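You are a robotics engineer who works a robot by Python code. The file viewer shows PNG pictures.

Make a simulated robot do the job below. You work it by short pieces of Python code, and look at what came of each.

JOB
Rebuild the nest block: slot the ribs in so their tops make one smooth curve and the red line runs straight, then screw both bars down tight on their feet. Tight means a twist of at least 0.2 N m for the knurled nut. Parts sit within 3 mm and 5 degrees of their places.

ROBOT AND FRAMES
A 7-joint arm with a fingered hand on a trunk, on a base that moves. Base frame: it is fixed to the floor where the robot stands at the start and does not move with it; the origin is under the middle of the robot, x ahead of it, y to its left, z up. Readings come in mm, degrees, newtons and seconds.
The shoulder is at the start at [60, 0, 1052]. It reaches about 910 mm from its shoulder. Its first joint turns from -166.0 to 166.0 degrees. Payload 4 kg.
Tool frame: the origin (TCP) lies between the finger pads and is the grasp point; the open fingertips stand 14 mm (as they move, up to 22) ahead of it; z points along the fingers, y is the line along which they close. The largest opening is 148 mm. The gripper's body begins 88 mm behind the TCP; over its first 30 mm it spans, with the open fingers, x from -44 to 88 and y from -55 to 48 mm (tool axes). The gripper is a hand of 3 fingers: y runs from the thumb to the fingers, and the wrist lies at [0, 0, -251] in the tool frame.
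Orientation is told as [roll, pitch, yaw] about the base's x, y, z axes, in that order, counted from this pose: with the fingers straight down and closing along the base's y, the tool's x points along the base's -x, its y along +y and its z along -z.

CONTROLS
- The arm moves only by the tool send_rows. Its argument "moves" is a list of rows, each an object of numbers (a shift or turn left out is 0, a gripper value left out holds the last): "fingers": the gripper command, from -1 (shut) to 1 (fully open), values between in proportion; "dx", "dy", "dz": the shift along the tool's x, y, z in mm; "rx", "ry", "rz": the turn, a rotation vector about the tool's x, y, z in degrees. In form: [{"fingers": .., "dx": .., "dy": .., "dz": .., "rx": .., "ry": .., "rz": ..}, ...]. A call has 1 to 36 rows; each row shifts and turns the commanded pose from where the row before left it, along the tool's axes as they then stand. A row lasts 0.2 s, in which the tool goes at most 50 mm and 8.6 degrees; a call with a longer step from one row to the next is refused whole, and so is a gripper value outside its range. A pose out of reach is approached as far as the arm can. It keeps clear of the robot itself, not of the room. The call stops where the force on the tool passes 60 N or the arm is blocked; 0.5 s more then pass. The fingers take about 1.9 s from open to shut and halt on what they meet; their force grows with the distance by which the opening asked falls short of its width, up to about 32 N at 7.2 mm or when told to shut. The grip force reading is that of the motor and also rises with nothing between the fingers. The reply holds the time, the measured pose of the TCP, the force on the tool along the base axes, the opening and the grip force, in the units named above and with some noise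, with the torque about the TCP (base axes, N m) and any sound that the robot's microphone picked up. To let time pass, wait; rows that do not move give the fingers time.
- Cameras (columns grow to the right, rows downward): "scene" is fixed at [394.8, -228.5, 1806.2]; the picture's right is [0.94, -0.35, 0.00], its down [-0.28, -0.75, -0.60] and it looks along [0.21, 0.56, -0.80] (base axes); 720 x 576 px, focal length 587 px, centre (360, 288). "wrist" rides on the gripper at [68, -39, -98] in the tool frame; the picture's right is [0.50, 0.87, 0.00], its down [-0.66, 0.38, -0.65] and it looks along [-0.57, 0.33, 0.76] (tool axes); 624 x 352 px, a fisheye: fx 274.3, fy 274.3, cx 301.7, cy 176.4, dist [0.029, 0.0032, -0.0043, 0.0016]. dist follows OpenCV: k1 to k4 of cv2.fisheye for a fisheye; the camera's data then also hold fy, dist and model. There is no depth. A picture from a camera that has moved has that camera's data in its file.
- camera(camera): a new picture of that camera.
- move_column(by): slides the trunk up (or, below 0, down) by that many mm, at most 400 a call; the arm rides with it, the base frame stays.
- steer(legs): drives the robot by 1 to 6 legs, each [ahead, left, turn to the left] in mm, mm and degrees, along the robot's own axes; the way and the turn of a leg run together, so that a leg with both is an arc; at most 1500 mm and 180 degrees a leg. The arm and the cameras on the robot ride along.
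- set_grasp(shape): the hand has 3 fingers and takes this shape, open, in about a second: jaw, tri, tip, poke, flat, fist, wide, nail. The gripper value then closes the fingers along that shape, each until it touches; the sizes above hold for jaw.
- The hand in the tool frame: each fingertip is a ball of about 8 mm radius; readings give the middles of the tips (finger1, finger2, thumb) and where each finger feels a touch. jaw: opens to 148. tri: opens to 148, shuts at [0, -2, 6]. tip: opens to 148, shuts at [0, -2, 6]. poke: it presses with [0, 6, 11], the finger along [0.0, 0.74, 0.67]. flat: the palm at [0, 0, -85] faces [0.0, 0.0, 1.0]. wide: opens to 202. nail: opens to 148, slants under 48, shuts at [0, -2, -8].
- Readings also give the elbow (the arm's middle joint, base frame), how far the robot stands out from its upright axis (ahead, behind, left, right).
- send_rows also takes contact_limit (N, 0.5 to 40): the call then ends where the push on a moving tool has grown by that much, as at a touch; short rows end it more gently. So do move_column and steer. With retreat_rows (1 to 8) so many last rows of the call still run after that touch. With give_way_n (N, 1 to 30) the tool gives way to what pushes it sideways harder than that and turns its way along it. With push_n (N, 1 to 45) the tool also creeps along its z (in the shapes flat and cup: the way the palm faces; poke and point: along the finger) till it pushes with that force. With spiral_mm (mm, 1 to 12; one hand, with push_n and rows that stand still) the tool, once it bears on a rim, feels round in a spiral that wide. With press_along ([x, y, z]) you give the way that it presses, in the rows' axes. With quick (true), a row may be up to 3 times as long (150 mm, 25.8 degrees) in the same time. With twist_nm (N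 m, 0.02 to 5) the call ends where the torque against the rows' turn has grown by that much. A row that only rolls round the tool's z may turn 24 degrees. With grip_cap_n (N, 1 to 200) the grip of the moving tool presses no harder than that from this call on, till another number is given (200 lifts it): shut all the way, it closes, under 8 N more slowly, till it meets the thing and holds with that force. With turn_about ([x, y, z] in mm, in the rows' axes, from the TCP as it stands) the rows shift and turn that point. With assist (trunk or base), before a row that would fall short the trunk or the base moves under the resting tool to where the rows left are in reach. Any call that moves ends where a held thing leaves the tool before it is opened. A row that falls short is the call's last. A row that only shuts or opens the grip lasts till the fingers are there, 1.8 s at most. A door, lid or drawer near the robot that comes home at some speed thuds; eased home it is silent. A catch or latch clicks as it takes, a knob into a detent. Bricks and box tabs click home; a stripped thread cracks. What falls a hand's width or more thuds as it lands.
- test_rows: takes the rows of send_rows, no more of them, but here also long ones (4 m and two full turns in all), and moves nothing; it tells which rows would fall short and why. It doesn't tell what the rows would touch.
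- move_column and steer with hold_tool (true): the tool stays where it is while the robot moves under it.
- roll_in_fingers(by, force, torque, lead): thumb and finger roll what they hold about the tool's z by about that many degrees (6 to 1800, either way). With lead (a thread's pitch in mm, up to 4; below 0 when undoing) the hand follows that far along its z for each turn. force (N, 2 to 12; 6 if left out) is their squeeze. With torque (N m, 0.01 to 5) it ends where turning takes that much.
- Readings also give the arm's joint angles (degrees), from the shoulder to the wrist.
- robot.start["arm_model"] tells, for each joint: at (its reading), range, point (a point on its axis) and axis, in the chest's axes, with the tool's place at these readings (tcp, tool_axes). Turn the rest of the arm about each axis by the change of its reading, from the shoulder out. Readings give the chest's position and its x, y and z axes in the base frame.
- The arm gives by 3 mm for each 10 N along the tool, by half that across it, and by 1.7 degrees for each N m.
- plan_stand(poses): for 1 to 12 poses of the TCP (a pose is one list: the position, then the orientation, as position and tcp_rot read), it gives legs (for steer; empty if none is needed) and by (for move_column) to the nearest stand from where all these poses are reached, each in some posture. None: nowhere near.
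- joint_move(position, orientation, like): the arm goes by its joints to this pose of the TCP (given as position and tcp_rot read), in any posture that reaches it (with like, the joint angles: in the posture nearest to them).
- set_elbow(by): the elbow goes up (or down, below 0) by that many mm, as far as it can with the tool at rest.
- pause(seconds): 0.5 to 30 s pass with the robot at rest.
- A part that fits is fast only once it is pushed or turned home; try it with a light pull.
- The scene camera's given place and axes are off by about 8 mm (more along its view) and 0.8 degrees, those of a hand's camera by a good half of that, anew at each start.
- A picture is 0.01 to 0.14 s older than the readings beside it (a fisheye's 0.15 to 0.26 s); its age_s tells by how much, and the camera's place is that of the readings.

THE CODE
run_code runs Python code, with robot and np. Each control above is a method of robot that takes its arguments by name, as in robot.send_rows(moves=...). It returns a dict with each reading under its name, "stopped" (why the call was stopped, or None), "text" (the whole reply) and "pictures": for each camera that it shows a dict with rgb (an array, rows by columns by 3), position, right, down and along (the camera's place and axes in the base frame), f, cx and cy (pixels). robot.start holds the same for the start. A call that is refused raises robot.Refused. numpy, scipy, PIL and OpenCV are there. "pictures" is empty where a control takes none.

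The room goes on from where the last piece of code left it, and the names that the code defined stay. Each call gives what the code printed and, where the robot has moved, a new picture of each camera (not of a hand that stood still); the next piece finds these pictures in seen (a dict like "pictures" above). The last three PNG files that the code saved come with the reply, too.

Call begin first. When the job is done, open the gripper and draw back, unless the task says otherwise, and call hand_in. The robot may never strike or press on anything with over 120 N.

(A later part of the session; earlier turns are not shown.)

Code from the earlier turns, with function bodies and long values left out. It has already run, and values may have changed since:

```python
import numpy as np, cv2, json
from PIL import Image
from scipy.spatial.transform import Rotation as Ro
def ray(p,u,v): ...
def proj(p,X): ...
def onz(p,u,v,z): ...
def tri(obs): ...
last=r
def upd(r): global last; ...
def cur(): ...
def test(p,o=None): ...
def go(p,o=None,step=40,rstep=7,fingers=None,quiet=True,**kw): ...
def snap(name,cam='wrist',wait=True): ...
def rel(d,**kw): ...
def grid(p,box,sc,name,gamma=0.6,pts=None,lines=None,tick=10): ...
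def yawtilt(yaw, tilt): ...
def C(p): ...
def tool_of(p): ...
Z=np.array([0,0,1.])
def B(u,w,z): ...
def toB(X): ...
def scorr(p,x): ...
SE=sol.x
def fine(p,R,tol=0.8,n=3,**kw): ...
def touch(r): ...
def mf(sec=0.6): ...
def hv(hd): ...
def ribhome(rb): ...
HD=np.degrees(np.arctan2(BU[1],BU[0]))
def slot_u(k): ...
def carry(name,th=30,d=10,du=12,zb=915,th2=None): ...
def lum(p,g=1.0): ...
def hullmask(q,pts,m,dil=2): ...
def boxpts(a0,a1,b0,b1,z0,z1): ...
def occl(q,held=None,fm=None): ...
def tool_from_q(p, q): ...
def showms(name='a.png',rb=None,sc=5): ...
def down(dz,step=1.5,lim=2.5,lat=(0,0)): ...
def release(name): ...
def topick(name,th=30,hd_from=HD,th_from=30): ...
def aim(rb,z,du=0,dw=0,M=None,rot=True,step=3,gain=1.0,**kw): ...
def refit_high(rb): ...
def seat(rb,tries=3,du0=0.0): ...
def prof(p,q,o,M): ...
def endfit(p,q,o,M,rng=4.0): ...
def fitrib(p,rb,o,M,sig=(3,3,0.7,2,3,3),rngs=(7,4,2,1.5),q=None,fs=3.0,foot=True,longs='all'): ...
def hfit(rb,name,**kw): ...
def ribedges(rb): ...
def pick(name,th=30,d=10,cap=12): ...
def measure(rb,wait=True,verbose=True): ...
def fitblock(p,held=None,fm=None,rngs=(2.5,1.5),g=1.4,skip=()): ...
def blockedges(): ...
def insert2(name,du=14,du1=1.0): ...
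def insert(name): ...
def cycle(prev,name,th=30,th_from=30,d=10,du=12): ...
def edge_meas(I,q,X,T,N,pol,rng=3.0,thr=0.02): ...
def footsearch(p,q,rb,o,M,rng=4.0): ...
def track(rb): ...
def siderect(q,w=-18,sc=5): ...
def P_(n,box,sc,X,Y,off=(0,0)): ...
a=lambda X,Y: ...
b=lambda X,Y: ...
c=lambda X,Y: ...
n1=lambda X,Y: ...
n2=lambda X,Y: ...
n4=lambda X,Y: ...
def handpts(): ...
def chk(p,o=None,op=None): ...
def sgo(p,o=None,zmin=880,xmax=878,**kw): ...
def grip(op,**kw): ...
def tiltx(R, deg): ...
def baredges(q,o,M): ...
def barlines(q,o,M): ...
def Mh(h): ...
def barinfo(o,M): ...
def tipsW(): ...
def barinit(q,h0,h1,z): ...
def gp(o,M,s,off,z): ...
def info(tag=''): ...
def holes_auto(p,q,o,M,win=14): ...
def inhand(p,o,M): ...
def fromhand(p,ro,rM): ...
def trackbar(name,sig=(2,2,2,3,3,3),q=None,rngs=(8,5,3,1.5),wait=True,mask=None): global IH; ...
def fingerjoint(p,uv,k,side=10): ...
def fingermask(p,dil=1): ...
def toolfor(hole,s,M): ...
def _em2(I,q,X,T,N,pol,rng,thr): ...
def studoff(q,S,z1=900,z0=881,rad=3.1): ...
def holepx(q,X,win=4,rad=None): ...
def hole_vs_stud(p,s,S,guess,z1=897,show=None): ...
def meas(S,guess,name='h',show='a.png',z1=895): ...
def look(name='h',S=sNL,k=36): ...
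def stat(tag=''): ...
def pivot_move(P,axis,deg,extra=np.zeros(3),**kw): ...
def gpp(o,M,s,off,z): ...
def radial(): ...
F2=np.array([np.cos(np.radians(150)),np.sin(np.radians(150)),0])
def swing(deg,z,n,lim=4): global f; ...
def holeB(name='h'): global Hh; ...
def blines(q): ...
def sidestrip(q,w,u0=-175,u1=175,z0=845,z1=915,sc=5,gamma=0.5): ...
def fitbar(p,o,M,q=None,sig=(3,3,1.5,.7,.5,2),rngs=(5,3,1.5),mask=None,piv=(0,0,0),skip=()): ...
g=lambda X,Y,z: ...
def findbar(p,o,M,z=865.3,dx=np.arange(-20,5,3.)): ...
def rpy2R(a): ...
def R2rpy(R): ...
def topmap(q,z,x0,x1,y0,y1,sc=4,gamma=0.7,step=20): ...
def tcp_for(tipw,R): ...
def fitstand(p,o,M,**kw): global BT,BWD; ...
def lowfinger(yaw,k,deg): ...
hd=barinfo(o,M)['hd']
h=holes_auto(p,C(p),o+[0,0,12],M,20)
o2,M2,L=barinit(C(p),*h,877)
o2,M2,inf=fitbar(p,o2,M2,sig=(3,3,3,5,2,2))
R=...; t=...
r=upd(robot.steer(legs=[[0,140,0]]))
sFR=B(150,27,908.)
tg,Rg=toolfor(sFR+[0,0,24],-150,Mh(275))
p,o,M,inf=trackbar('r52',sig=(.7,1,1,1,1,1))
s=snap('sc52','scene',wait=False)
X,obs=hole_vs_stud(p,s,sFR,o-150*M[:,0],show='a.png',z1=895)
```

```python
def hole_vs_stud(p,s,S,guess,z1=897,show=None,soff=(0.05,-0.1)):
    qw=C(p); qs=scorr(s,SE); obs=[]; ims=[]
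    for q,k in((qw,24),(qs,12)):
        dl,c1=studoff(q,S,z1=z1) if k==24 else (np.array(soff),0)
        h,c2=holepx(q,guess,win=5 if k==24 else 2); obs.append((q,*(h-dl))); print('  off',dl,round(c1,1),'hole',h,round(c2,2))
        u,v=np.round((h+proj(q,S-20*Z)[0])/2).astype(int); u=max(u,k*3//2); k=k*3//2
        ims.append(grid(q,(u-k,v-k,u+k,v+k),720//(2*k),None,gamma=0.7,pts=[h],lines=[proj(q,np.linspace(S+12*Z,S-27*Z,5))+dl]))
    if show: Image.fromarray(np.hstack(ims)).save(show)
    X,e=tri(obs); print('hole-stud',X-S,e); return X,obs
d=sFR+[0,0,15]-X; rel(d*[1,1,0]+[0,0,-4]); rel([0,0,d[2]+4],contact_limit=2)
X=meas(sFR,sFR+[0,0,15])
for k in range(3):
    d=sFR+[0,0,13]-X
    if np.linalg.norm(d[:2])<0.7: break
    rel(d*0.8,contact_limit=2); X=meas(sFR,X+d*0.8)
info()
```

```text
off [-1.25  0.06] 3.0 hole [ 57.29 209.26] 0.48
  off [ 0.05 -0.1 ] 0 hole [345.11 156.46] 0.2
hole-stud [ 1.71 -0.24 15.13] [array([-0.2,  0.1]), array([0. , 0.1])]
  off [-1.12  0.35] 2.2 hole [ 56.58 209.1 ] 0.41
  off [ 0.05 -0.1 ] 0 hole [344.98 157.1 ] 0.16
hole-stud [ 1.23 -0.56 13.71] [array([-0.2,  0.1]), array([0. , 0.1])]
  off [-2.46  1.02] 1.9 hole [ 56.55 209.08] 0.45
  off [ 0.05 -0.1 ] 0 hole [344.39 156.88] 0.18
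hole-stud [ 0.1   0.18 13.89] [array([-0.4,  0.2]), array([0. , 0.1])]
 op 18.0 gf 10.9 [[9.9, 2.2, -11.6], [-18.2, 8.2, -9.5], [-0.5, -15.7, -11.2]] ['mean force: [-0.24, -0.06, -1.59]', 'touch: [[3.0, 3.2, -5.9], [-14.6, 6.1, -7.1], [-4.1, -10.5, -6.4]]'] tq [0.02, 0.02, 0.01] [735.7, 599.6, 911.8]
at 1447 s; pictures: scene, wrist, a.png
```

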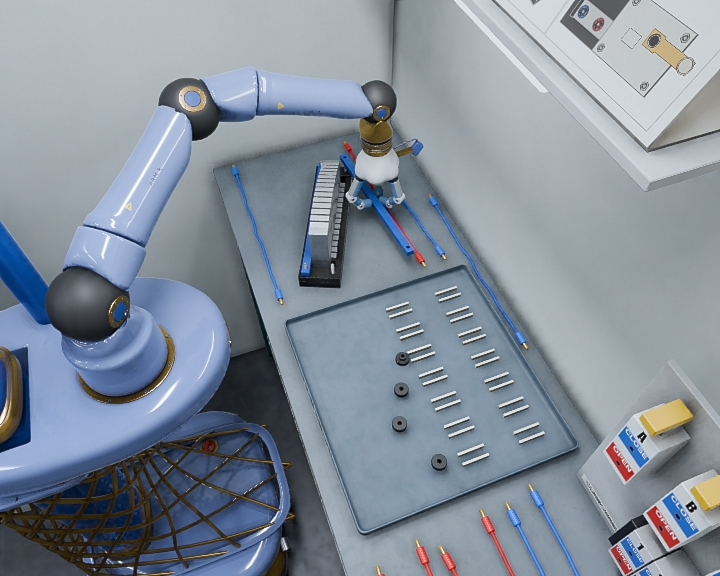

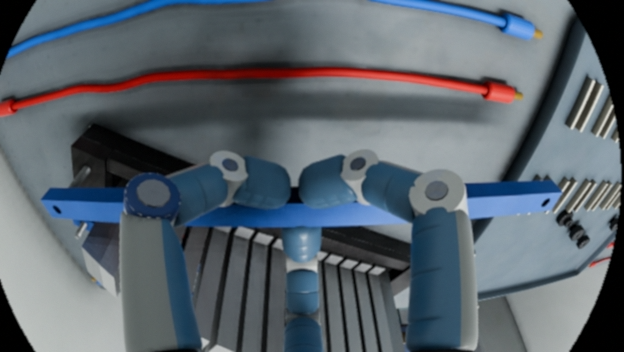

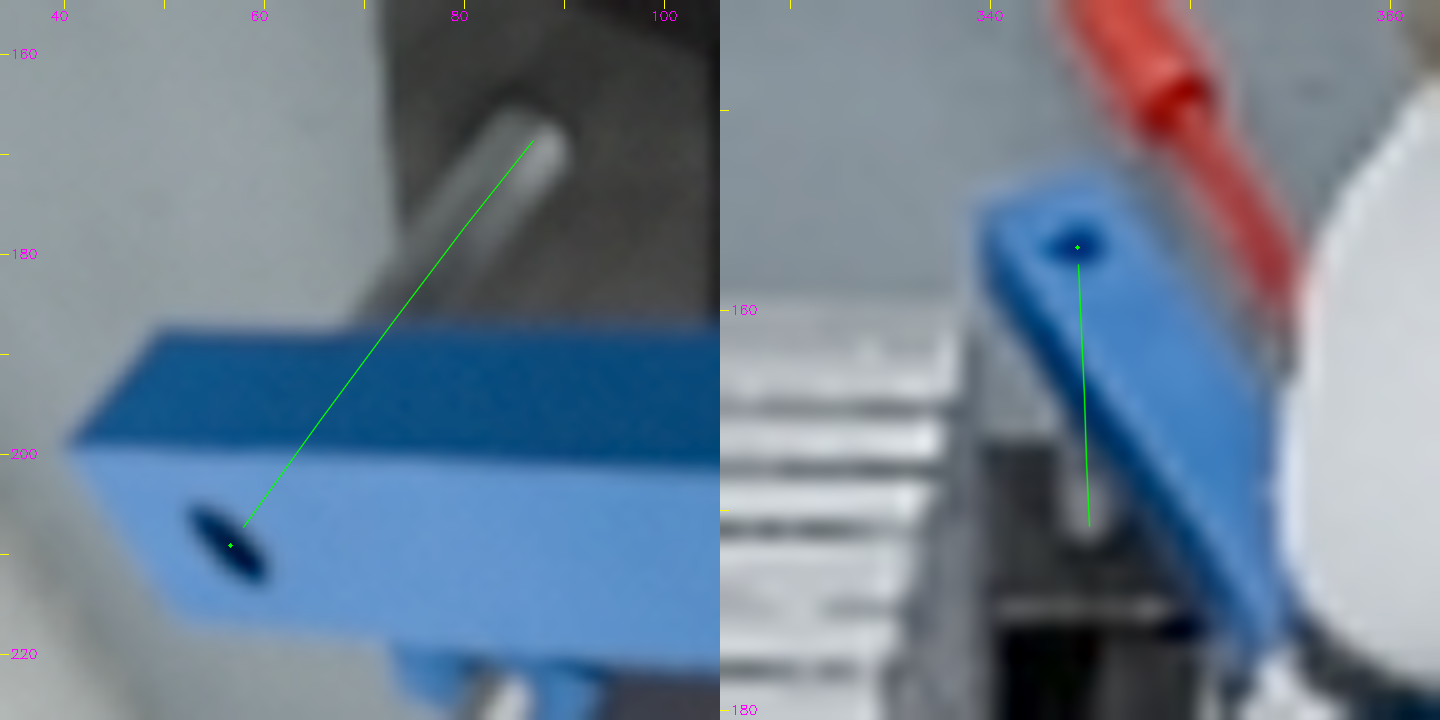

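```python
for k in range(4):
    d=(sFR-X)*[0.6,0.6,0]; d=d if np.linalg.norm(d)>0.4 else d*0
    r=rel(d+[0,0,-3],contact_limit=1.5); print(r['stopped'])
    X=meas(sFR,X+[0,0,-3],z1=890); f=mf(); print(f,last['torque'],last['position'])
```

```text
None
  off [-2.03 -0.43] 1.3 hole [ 56.31 210.18] 0.41
  off [ 0.05 -0.1 ] 0 hole [344.63 158.43] 0.19
hole-stud [ 0.22 -0.7   9.9 ] [array([-0.6,  0.2]), array([0. , 0.2])]
[ 0.12 -0.22 -1.53] [0.02, -0.01, 0.02] [737.2, 600.6, 907.9]
None
  off [-0.9   1.06] 1.8 hole [ 53.83 212.24] 0.47
  off [ 0.05 -0.1 ] 0 hole [344.87 158.46] 0.2
hole-stud [ 0.82 -0.6   9.77] [array([-0.4,  0.1]), array([0. , 0.1])]
[ 0.02 -0.07 -1.67] [-0.01, -0.01, 0.01] [735.4, 600.3, 904.5]
None
  off [-1.39  0.84] 1.2 hole [ 53.82 212.21] 0.45
  off [ 0.05 -0.1 ] 0 hole [344.53 159.  ] 0.16
hole-stud [0.23 0.27 7.34] [array([-0.7,  0.3]), array([0. , 0.2])]
[-0.02  0.17 -1.73] [0.0, -0.01, 0.01] [735.0, 600.8, 902.5]
None
  off [-1.27  0.71] 1.0 hole [ 53.8 212.2] 0.49
  off [ 0.05 -0.1 ] 0 hole [344.73 160.35] 0.16
hole-stud [0.61 0.41 3.  ] [array([-0.8,  0.3]), array([0. , 0.3])]
[ 0.18  0.08 -1.51] [-0.02, -0.02, 0.02] [736.3, 601.0, 899.3]
at 1453 s; pictures: scene, wrist, a.png
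```

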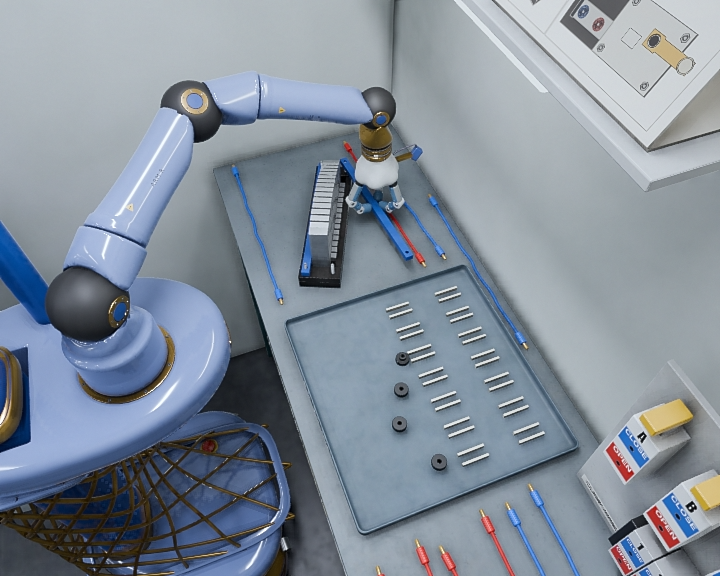

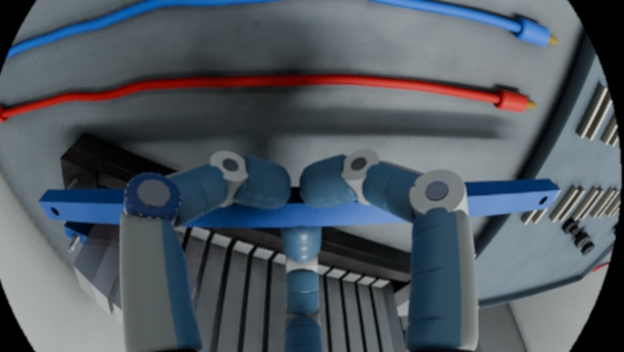

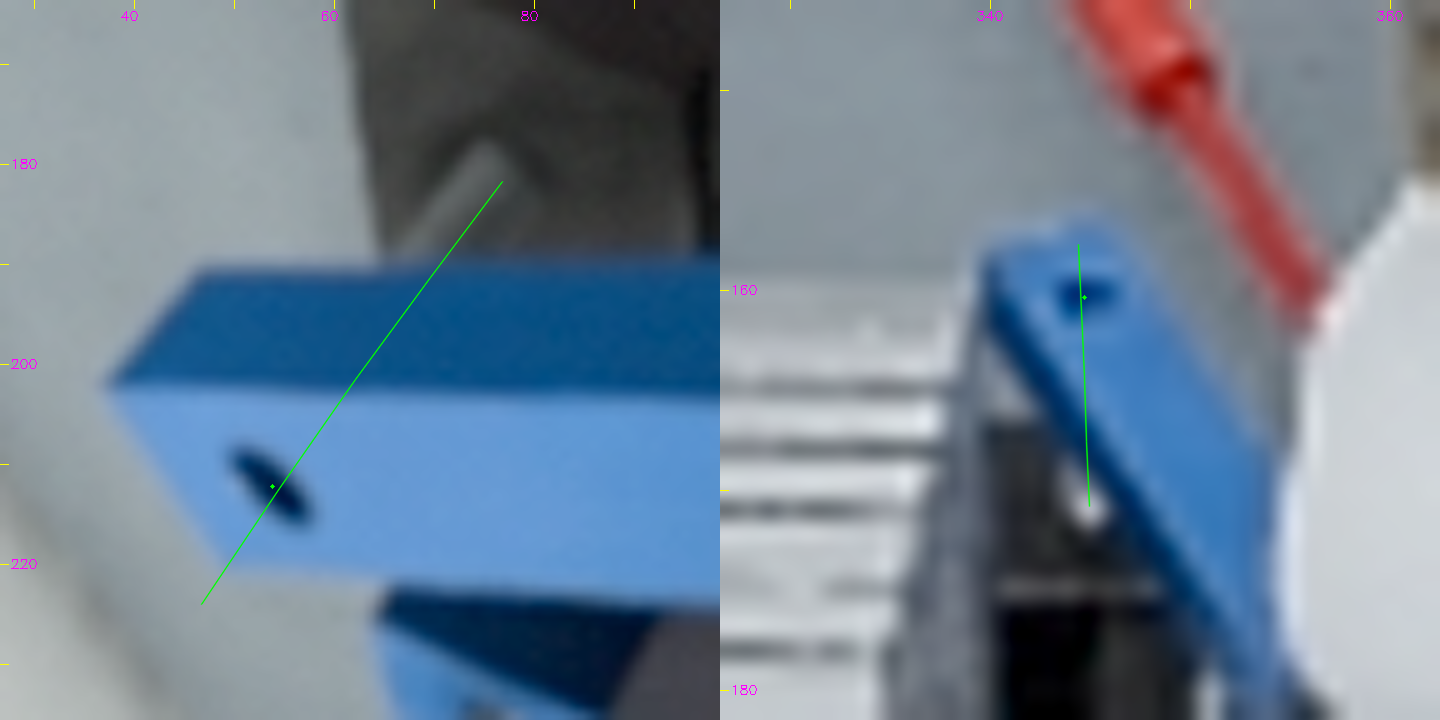

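```python
f=stat()
for k in range(8):
    if cur()[0][2]<879: break
    d=np.array([np.clip(0.4*f[0],-1,1),np.clip(0.45*f[1],-1.2,1.2),-3.0]); r=rel(d,contact_limit=2.5); f=stat(k)
    if f[2]>-0.6: break
p,im1=look(S=sFR)
P=np.r_[sFR[:2],885.]; ax=np.cross(Z,hv(275)); 
for k in range(6):
    r=pivot_move(P,ax,1.0,extra=np.array([0,np.clip(0.45*f[1],-1,1),0]),contact_limit=2.5); f=stat(k)
    if f[2]>-0.5 or r['stopped'] or cur()[0][2]<866: break
p,im=look(S=sFR); Image.fromarray(np.vstack([im1,im])).save('a.png')
```

```text
F [-0.13 -0.15 -1.74] tq [0.03, 0.02, 0.01] [736.3, 601.0, 899.3] gf 11.3
0 F [ 0.18 -0.26 -1.58] tq [-0.03, 0.01, 0.0] [735.7, 600.2, 896.6] gf 11.1
1 F [-0.08  0.39 -1.53] tq [0.0, 0.02, -0.01] [736.4, 600.2, 891.0] gf 10.6
2 F [-0.2  -0.07 -1.49] tq [0.0, -0.02, 0.03] [736.2, 600.3, 889.0] gf 11.0
3 F [-0.21  0.78 -1.39] tq [0.01, -0.02, -0.03] [736.7, 600.3, 885.9] gf 10.7
4 F [ 0.04  0.11 -1.65] tq [-0.02, 0.0, -0.01] [735.4, 601.0, 883.0] gf 11.5
5 F [ 0.23  0.08 -1.41] tq [0.01, -0.02, 0.0] [736.3, 601.0, 879.9] gf 11.1
6 F [ 0.11  0.11 -1.47] tq [0.03, 0.03, 0.01] [736.9, 600.7, 878.1] gf 11.3
0 F [-0.13 -0.16 -0.91] tq [0.07, 0.02, 0.02] [735.2, 600.9, 874.2] gf 11.3
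1 F [ 0.11 -0.18 -1.28] tq [0.04, 0.03, -0.03] [735.0, 601.9, 871.1] gf 10.8
2 F [-0.2   0.09 -0.92] tq [0.04, 0.01, 0.0] [737.3, 602.1, 867.9] gf 11.4
3 F [-0.15 -0.24 -1.02] tq [0.03, 0.0, 0.01] [736.9, 602.1, 867.1] gf 11.5
STOPPED: stopped in row 1: the force on the tool changed by as much as was asked; the commanded pose now lies on the row's line, as far along as the tool got
4 F [-0.15 -0.29 -1.42] tq [0.02, -0.02, 0.0] [736.8, 602.4, 867.0] gf 11.1
at 1471 s; pictures: scene, wrist, a.png
```

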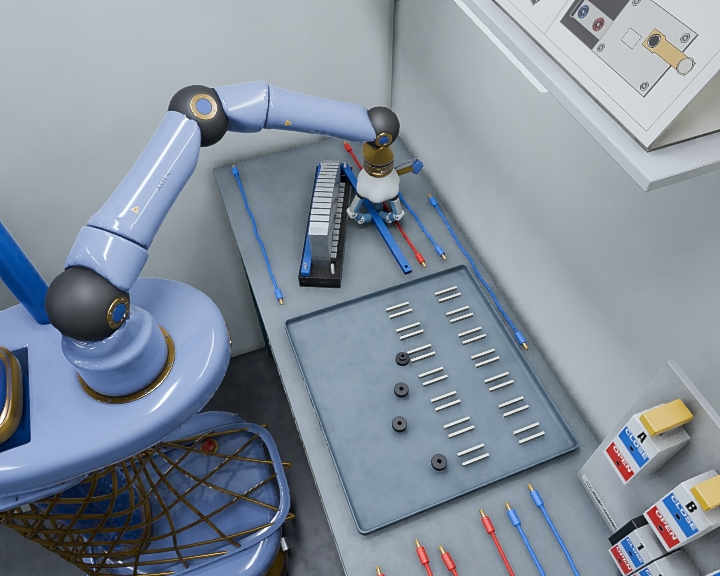

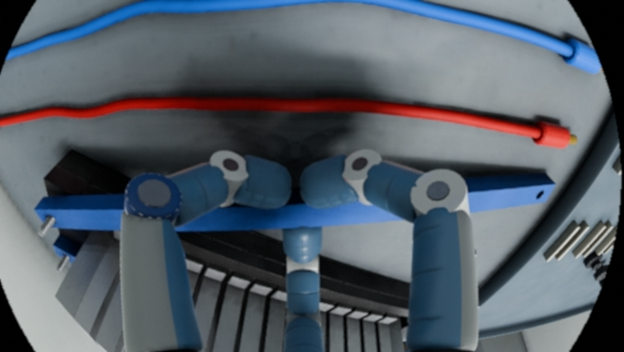

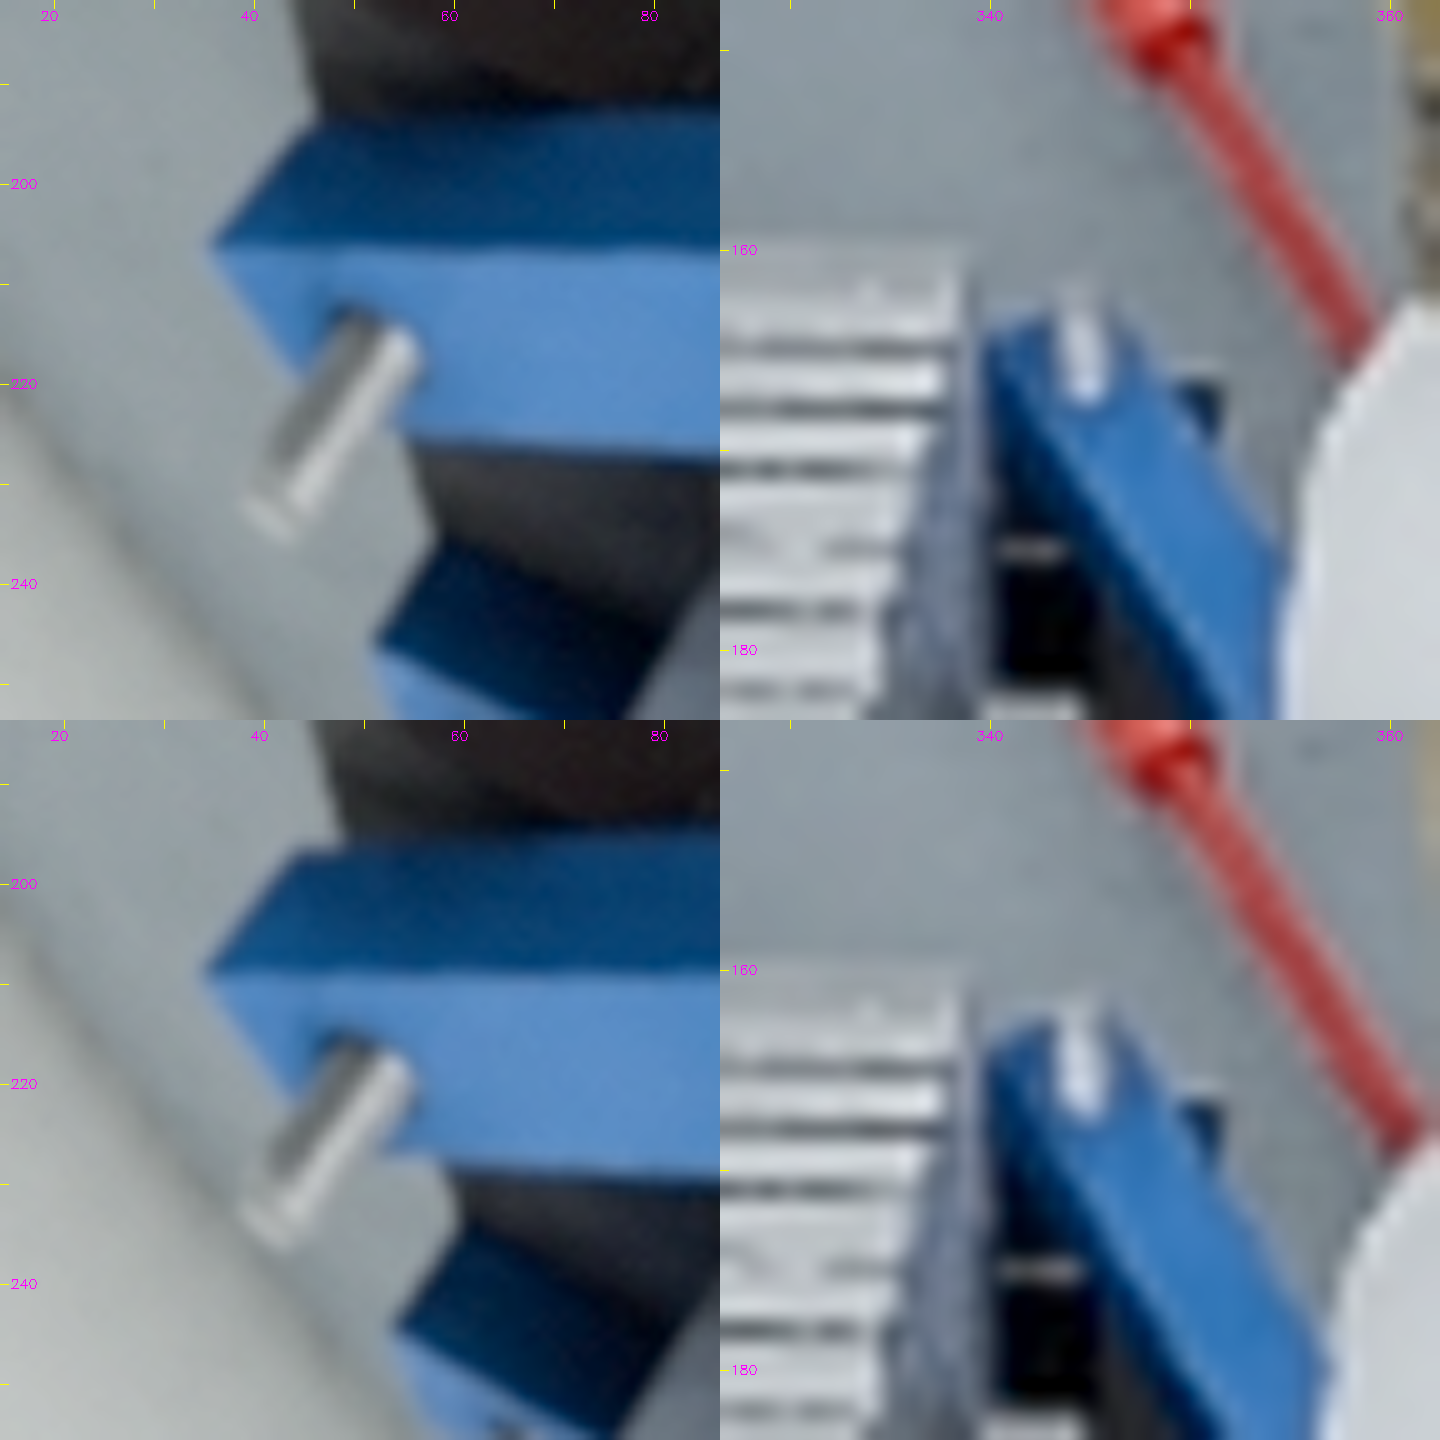

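```python
r=grip(32); info('open')
r=rel([0,0,6],contact_limit=2); r=rel([0,0,10],contact_limit=2); rel([5,0,25]); grip(34)
M0=Mh(275)@Ro.from_rotvec([0,np.radians(6),0]).as_matrix(); o0=np.r_[sFR[:2],894]+150*M0[:,0]
R=yawtilt(155,0)
sgo(gpp(o0,M0,138.5,6,905),R); t,Rt,p=fine(gpp(o0,M0,138.5,6,885),R)
h,c=holepx(C(p),o0+150*M0[:,0],win=14); Hn=onz(C(p),*h,863.3); print(h,c,Hn,np.linalg.norm((Hn-sFR)[:2]))
hd=np.degrees(np.arctan2(*(Hn-sFR)[[1,0]]))%360; M0=Mh(hd)@Ro.from_rotvec([0,np.radians(6),0]).as_matrix()
o,M,inf=fitbar(p,Hn-150*M0[:,0],M0,sig=(1,2,.3,3,.2,.3),piv=(150,0,0),rngs=(4,3,1.5)); print(barinfo(o,M),inf['res'],toB(o-150*M[:,0]),o+162*M[:,0])
grid(p,(150,40,580,260),4,'a.png',gamma=0.8,lines=barlines(C(p),o,M));
Image.fromarray(topmap(C(p),870,700,820,390,510,sc=6,step=10)).save('b.png')
```

```text
open op 32.9 gf 0.1 [[20.6, 11.6, -8.6], [-20.5, 11.7, -7.6], [-0.2, -24.3, -9.3]] ['mean force: [-0.09, 0.23, -0.28]'] tq [-0.01, -0.01, 0.03] [736.7, 602.3, 867.4]
[324.33 166.36] 0.6981326918994557 [741.32 454.96 863.3 ] 298.0011529915502
{'o': array([728.95, 603.42, 879.79]), 'hd': np.float64(-85.04), 'pitch': np.float64(-6.2), 'roll': np.float64(2.14)} {0: (11, -1.36), 3: (28, 0.0), 4: (31, -0.29), 101: (8, 0.14)} [150.5   27.71 896.  ] [742.87 442.97 862.29]
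at 1479 s; pictures: scene, wrist, a.png, b.png
```

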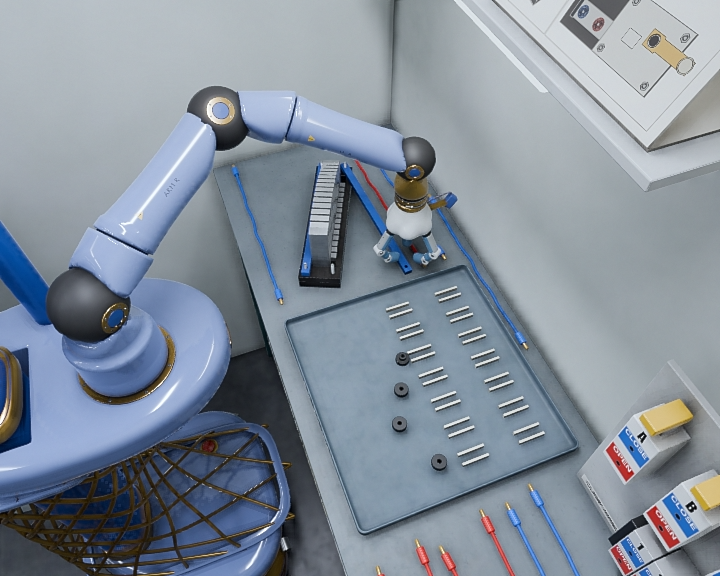

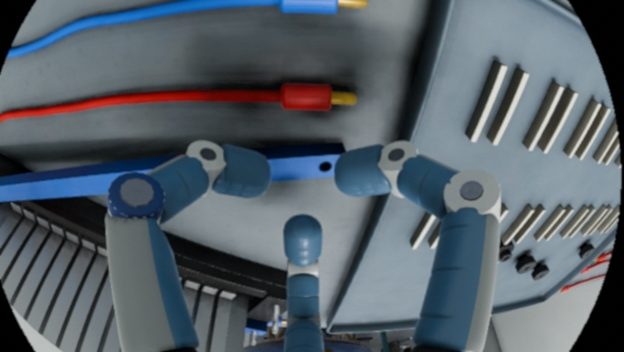

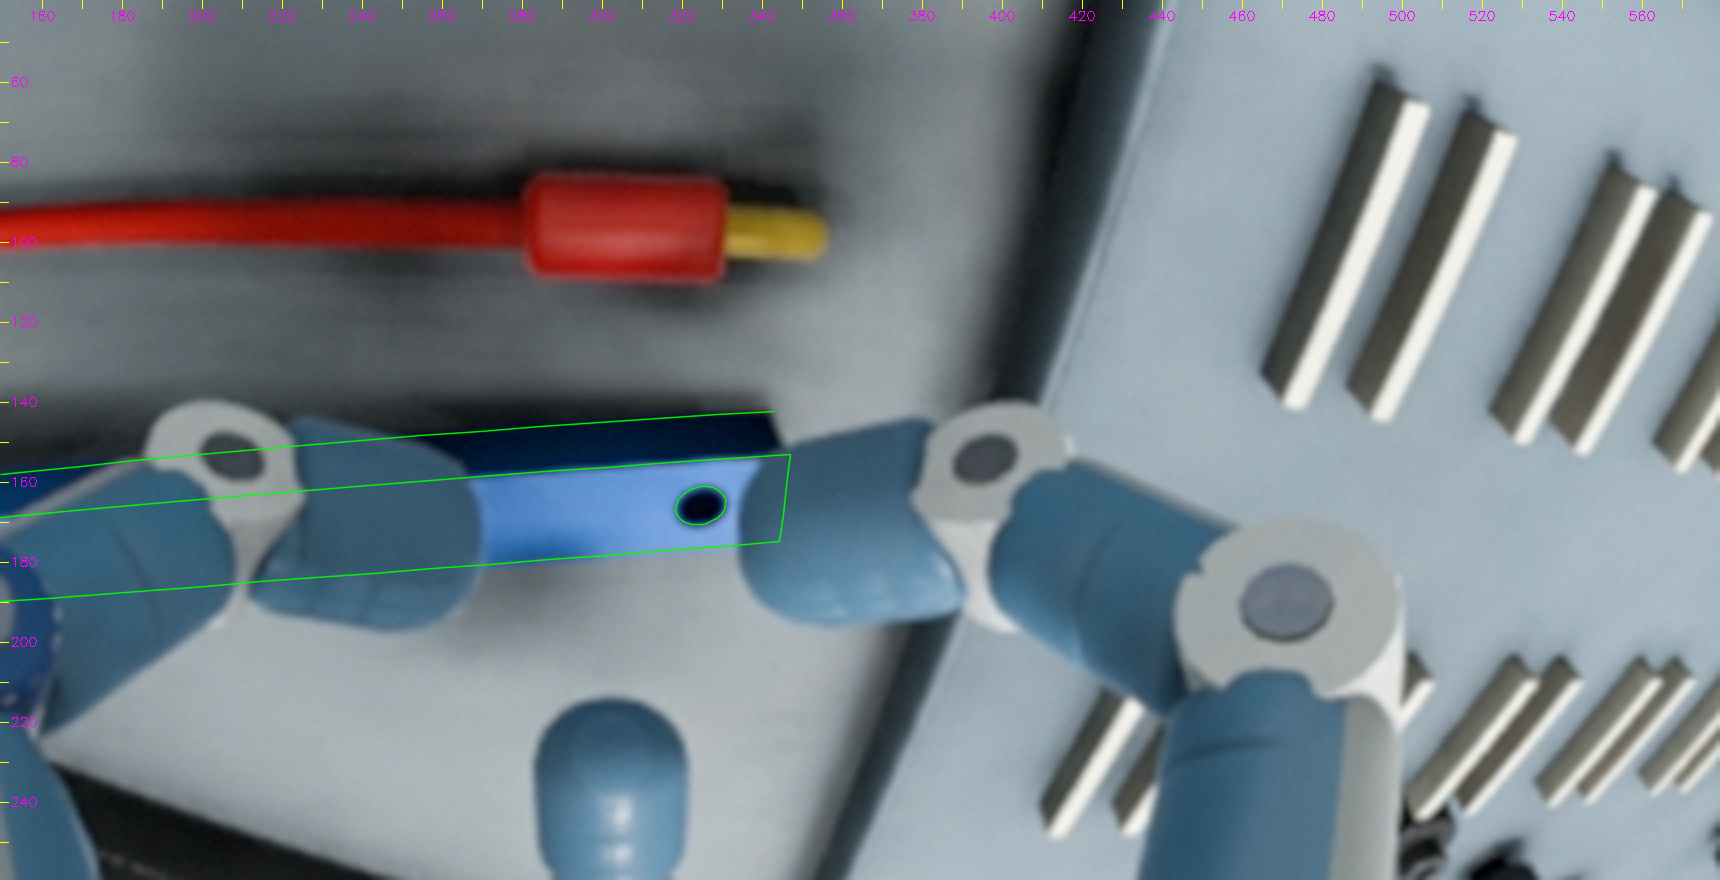

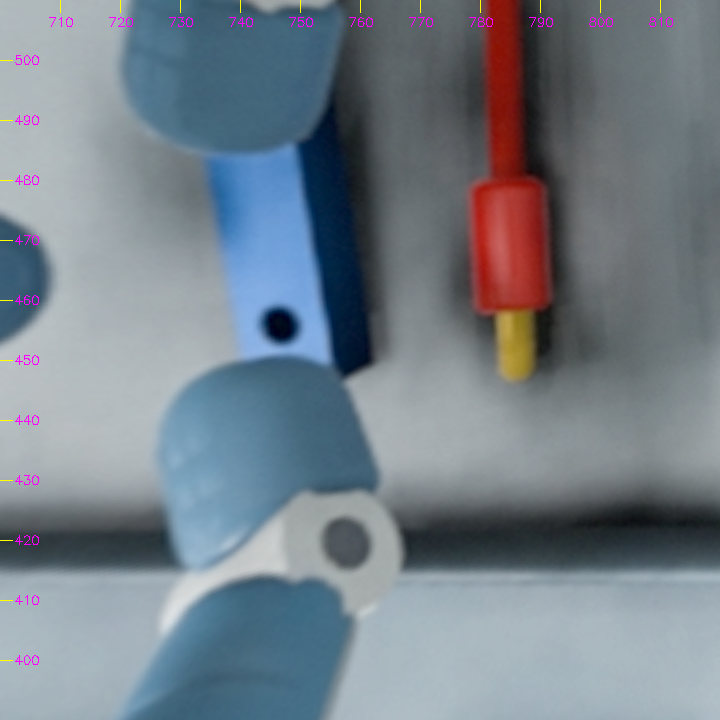

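```python
R=yawtilt(155,0)
go(gpp(o,M,139,5.5,868),R,step=6,contact_limit=2.5); t,Rt,p=fine(gpp(o,M,139,5.5,866),R,tol=0.6,contact_limit=2.5)
r=go(gpp(o,M,139,5.5,856),R,step=2.5,contact_limit=2.5); t,Rt,p=fine(gpp(o,M,139,5.5,855),R,tol=0.6,contact_limit=2.5); info('low')
r=go(gpp(o,M,139,5.5,848),R,step=2,contact_limit=2.5); info('floor'); print(cur()[0]-gpp(o,M,139,5.5,851))
p=snap('r53',wait=False)
if cur()[0][2]<853.5:
    rel([0,0,1.5]); r=upd(robot.send_rows(moves=[dict(fingers=-1),dict(),dict()],grip_cap_n=10)); info('shut'); info('shut')
    PIV=sFR.copy(); f=mf()
    for k in range(4):
        e=radial(); d=np.clip(0.4*(f@e)+0.3,-1.2,1.2)*e+[0,0,8]; r=rel(d,contact_limit=4); f=stat(k)
    p=snap('r54',wait=False); print(touch(last),last['fingertips'])
grid(p,(20,100,450,300),4,'a.png',gamma=0.8);
```

```text
low op 33.6 gf 0.0 [[20.6, 11.6, -8.6], [-20.5, 11.7, -7.6], [-0.2, -25.2, -9.0]] ['mean force: [0.32, -0.22, 0.27]'] tq [0.01, -0.02, 0.0] [748.0, 465.1, 855.8]
STOPPED: stopped in row 5: the force on the tool changed by as much as was asked; the commanded pose now lies on the row's line, as far along as the tool got
floor op 34.2 gf 0.1 [[22.8, 11.3, -8.3], [-21.9, 11.6, -7.7], [0.5, -25.1, -8.3]] ['mean force: [0.37, 0.54, 2.21]', 'touch: [[16.7, 11.5, 0.0], [-18.3, 8.9, -0.2], [-0.5, -25.2, 0.1]]'] tq [-0.01, 0.01, 0.0] [746.3, 465.7, 850.3]
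[-0.07 -0.52 -0.7 ]
shut op 10.9 gf 9.9 [[8.4, 4.3, -13.4], [-20.2, 12.3, -8.1], [0.7, -7.0, -8.8]] ['mean force: [0.37, 1.45, 0.68]', 'touch: [[1.5, 2.7, -8.1], [-15.4, 8.6, -7.7], [-4.0, -4.2, -8.9]]'] tq [-0.02, 0.02, -0.06] [747.1, 466.5, 850.5]
shut op 10.3 gf 9.9 [[9.0, 4.4, -12.4], [-20.2, 12.3, -8.1], [0.7, -7.0, -8.8]] ['mean force: [0.17, 1.55, -0.11]', 'touch: [[2.5, 2.9, -7.6], [-15.0, 9.3, -7.5], [-3.9, -5.2, -7.9]]'] tq [-0.03, -0.02, -0.02] [747.2, 466.6, 850.7]
0 F [ 0.18 -0.83 -1.29] tq [-0.01, 0.01, 0.0] [745.6, 466.4, 858.4] gf 10.0
1 F [ 0.23 -1.95 -1.09] tq [-0.01, 0.02, -0.05] [745.6, 467.8, 866.0] gf 9.6
2 F [-0.3   0.21 -1.2 ] tq [-0.03, 0.0, -0.03] [747.1, 466.0, 874.1] gf 10.1
3 F [-0.23  1.78 -0.75] tq [-0.08, 0.0, -0.06] [746.7, 465.2, 880.7] gf 10.3
['mean force: [-0.23, 1.78, -0.75]', 'touch: [[3.3, 1.9, -7.6], [-14.6, 8.7, -8.5], [-2.6, -4.3, -7.8]]'] [[8.6, 3.3, -11.7], [-20.2, 12.3, -8.1], [0.7, -7.0, -8.8]]
at 1499 s; pictures: scene, wrist, a.png
```

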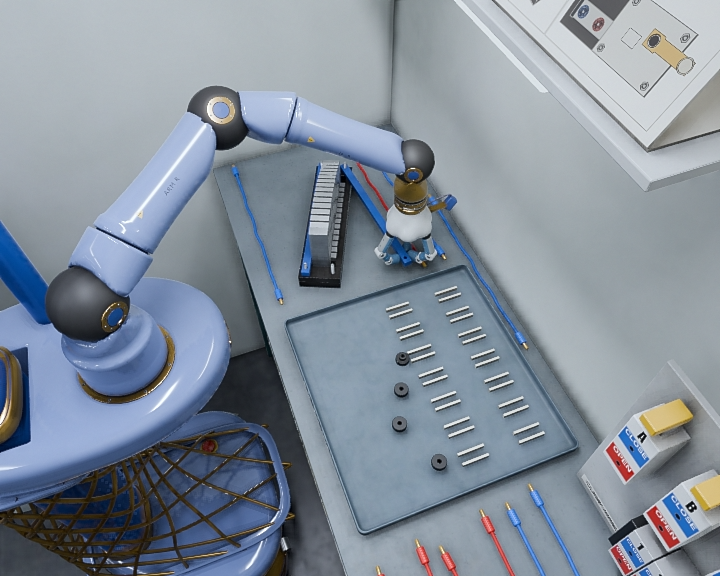

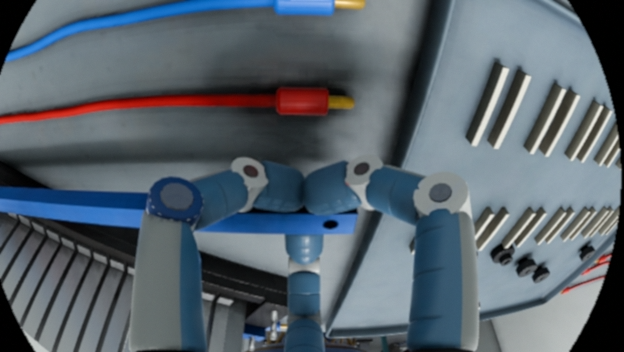

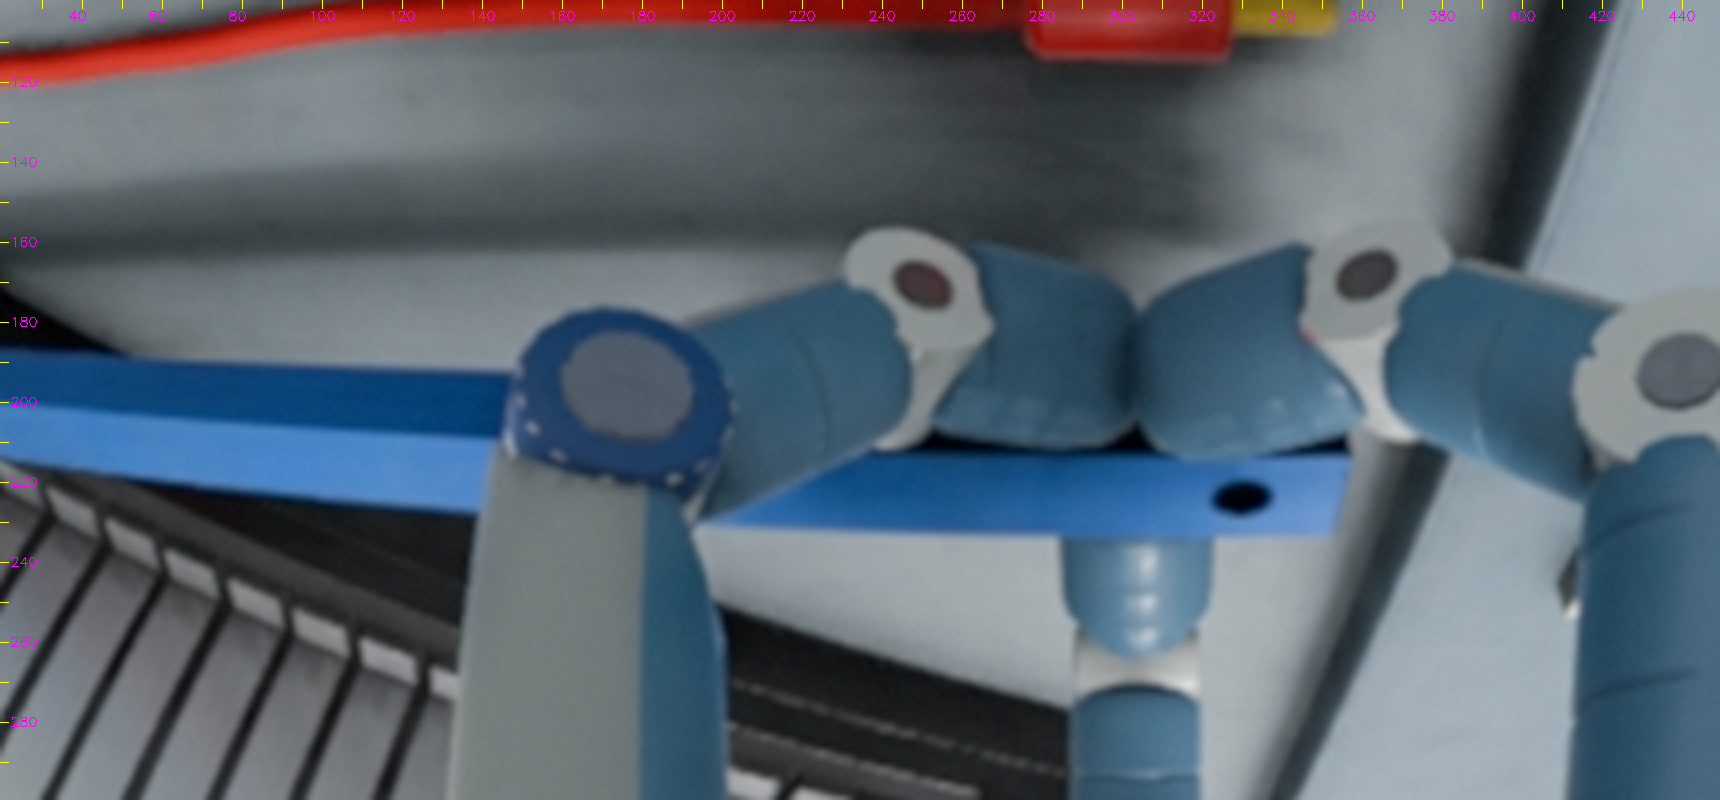

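```python
for k in range(3):
    t,R=cur(); e=radial(); ax=np.cross(e,Z)
    d=(np.clip(0.4*(f@e),-1.2,1.2)-0.3)*e+[0,0,(906.5-t[2])/(3-k)]
    r=go(t+d,Ro.from_rotvec(ax*np.radians(-0.7)).as_matrix()@R,step=4,contact_limit=4); f=stat(k)
p=snap('r55',wait=False); t,Rt=tool_of(p); print(touch(last),last['fingertips'])
s=snap('sc55','scene',wait=False); qs=scorr(s,SE); q=C(p)
SO=9.1
def holeT(q,t,Rt,hw):
    o_,d_=ray(q,*hw); o_=Rt.T@(o_-t); d_=Rt.T@d_; return o_+d_*(SO-o_@F2)/(d_@F2)
Hh=holeT(q,t,Rt,(329.7,223.7)); hw,c=holepx(q,t+Rt@Hh,win=4); Hh=holeT(q,t,Rt,hw); Xh=t+Rt@Hh; print(hw,Hh,Xh,np.linalg.norm((Xh-sFR)[:2]))
u,v=proj(qs,Xh)[0].astype(int); grid(s,(u-30,v-30,u+30,v+30),12,'b.png',gamma=0.8,pts=proj(qs,Xh));
grid(p,(200,140,450,300),6,'a.png',gamma=0.8,pts=[hw]);
```

```text
0 F [ 0.18  1.47 -1.04] tq [-0.05, 0.02, -0.03] [746.2, 464.8, 890.0] gf 10.2
1 F [ 0.44  0.04 -1.12] tq [-0.02, -0.03, -0.04] [745.6, 465.5, 898.3] gf 10.5
2 F [ 0.16  0.   -0.96] tq [-0.09, 0.02, -0.05] [746.6, 466.7, 906.7] gf 10.2
['mean force: [0.16, 0.0, -0.96]', 'touch: [[2.8, 2.2, -7.0], [-14.4, 9.6, -7.9], [-3.7, -4.1, -7.7]]'] [[8.6, 3.3, -11.7], [-20.2, 12.3, -8.1], [0.7, -7.0, -8.8]]
[328.64 227.3 ] [ -1.88  14.94 -18.09] [736.27 454.85 922.7 ] 297.71244830172634
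at 1504 s; pictures: scene, wrist, b.png, a.png
```

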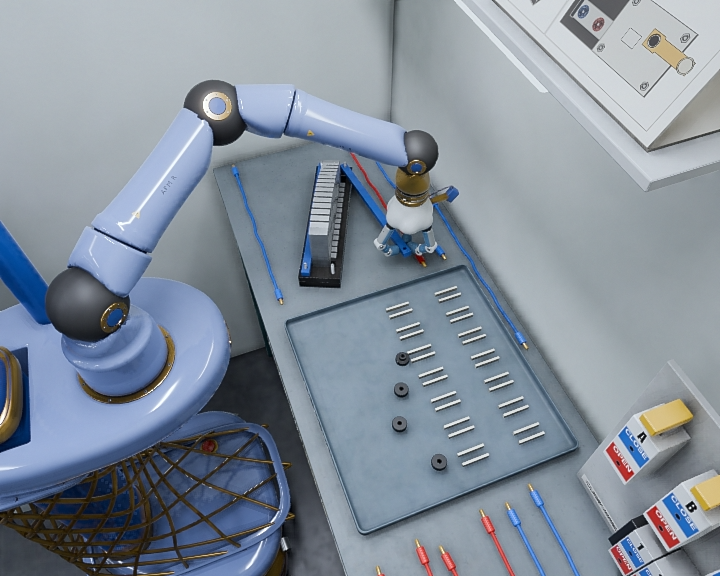

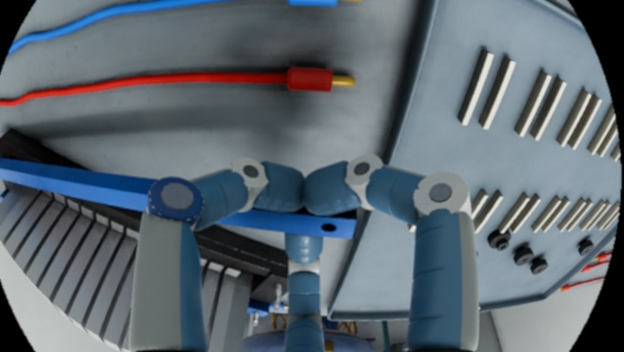

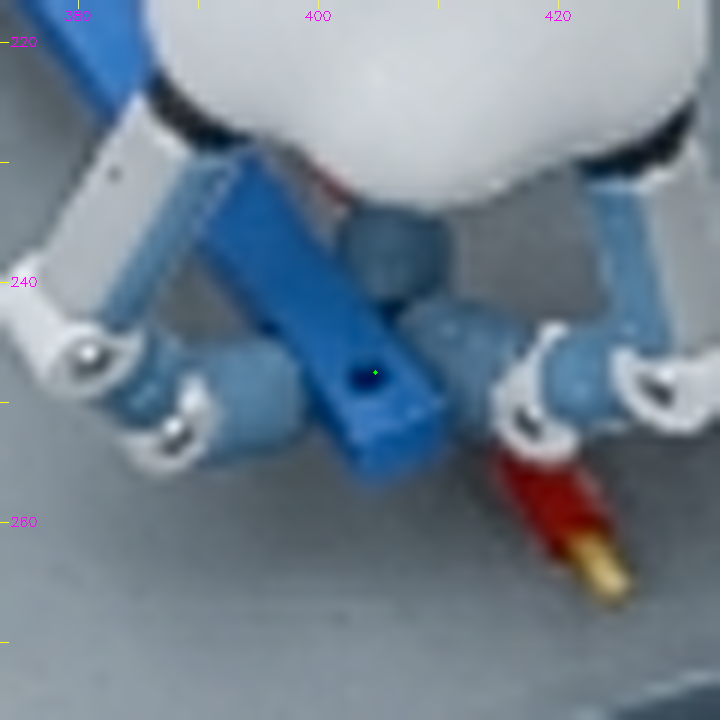

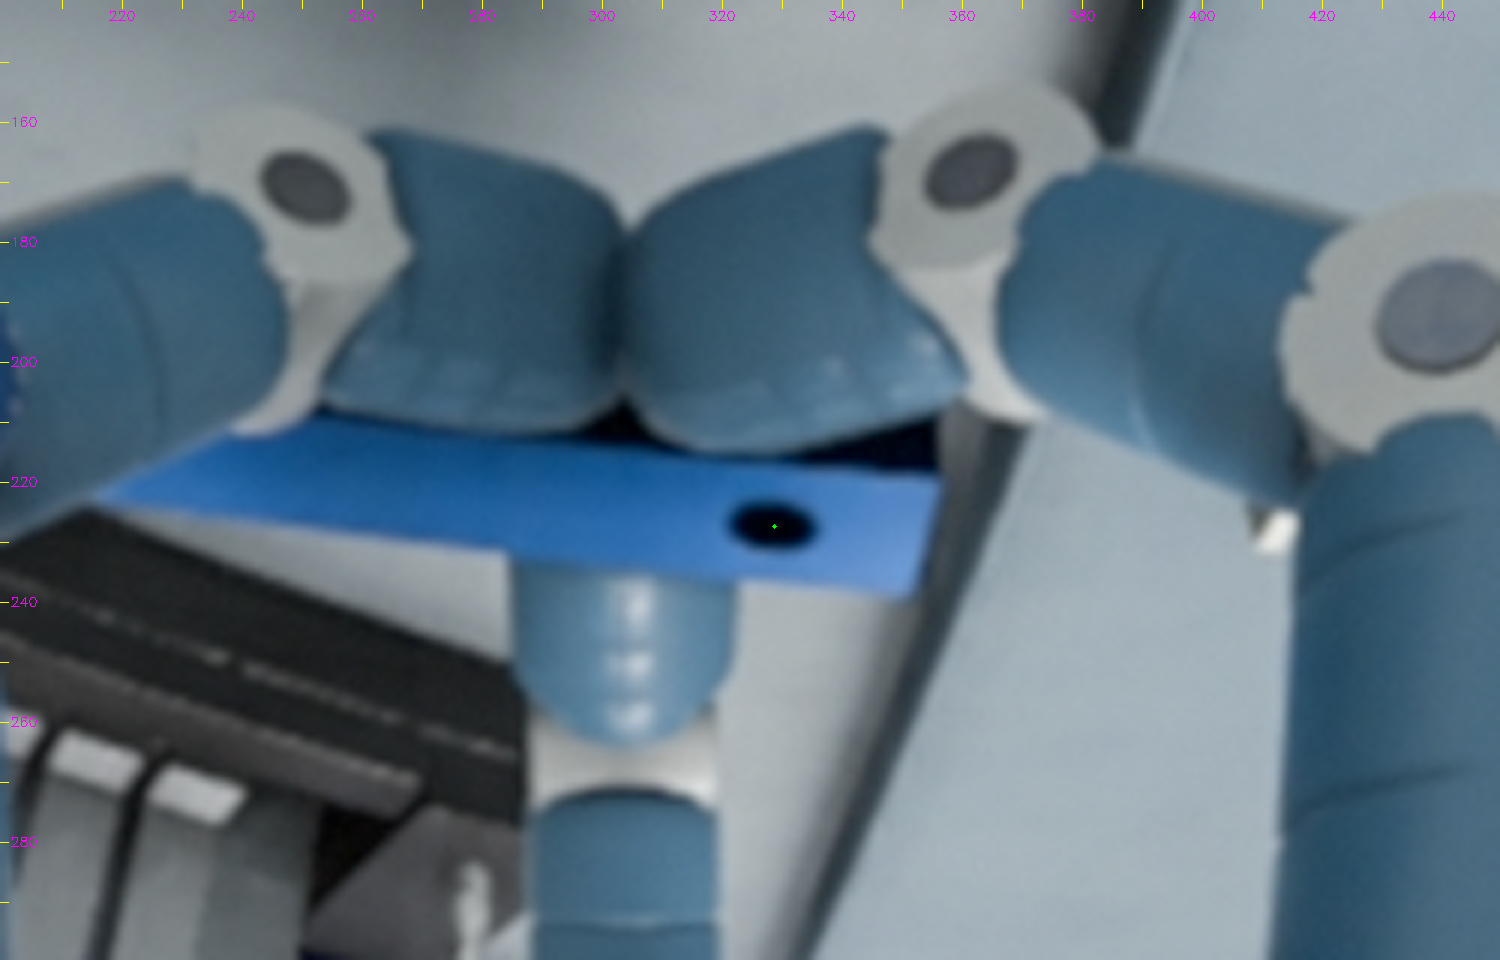

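```python
hs,_=holepx(qs,Xh,win=1.5); X,e_=tri([(q,*hw),(qs,*hs)]); print(X,e_,Rt.T@(X-t),(Rt.T@(X-t))@F2); SO=0.5*(9.1+(Rt.T@(X-t))@F2); Hh=holeT(q,t,Rt,hw)
def holeB(name='h'):
    global Hh
    p=snap(name); t,Rt=tool_of(p); q=C(p); hw,c=holepx(q,t+Rt@Hh,win=4); Hh=holeT(q,t,Rt,hw)
    print('hole',toB(t+Rt@Hh),hw,round(c,2)); return toB(t+Rt@Hh),p
Xh=t+Rt@Hh; hdn=np.degrees(np.arctan2(*(Xh-sFR)[[1,0]]))%360; print(hdn)
swing(-(hdn-(HD+180)-6),907,7,lim=3.5)
h,p=holeB(); print(touch(last))
def blinesN(q): return [proj(q,np.linspace(B(-150,w,881),B(-150,w,908),4)) for w in(-27,27)]+[proj(q,np.linspace(B(-100,41.5,851.5),B(-164.7,41.5,851.5),8)),proj(q,np.linspace(B(-164.7,41.5,881),B(-164.7,-41.5,881),8)),proj(q,np.linspace(B(-126,18,900),B(-126,18,968),8))]
grid(p,(150,100,450,352),5,'a.png',gamma=0.6,lines=blinesN(C(p)));
```

```text
[734.88 454.71 921.67] [array([-0.2,  0.1]), array([0., 0.])] [ -3.06  15.69 -17.06] 10.49322350902011
273.9238546496383
0 F [ 0.16  1.61 -1.07] tq [-0.01, -0.02, -0.01] [729.1, 465.6, 907.8] gf 10.0
1 F [-0.04 -0.09 -1.12] tq [-0.02, -0.01, -0.08] [713.9, 465.8, 906.2] gf 9.9
2 F [ 0.13  1.16 -1.36] tq [-0.04, -0.02, -0.07] [697.7, 466.5, 905.7] gf 10.1
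go [681.84 468.39 907.  ] err [ 1.16 -2.09  1.4 ] 0.52
3 F [ 0.71  2.14 -1.25] tq [-0.05, -0.04, -0.05] [683.1, 466.2, 908.2] gf 10.1
4 F [ 0.28 -0.55 -0.58] tq [-0.03, -0.01, -0.02] [667.4, 470.8, 907.6] gf 9.8
5 F [-0.19 -2.14 -1.  ] tq [0.07, -0.01, -0.03] [651.6, 474.0, 906.2] gf 10.2
go [636.02 477.15 907.  ] err [-1.72  1.35  1.3 ] 0.1
6 F [ 0.37  0.2  -0.59] tq [-0.01, 0.03, -0.06] [634.2, 478.5, 908.7] gf 10.1
hole [-145.41   56.88  924.72] [329.06 227.6 ] 0.38
['mean force: [0.16, 0.64, -1.01]', 'touch: [[2.9, 0.6, -6.7], [-14.6, 8.8, -7.9], [-3.1, -4.2, -7.7]]']
at 1519 s; pictures: scene, wrist, a.png
```

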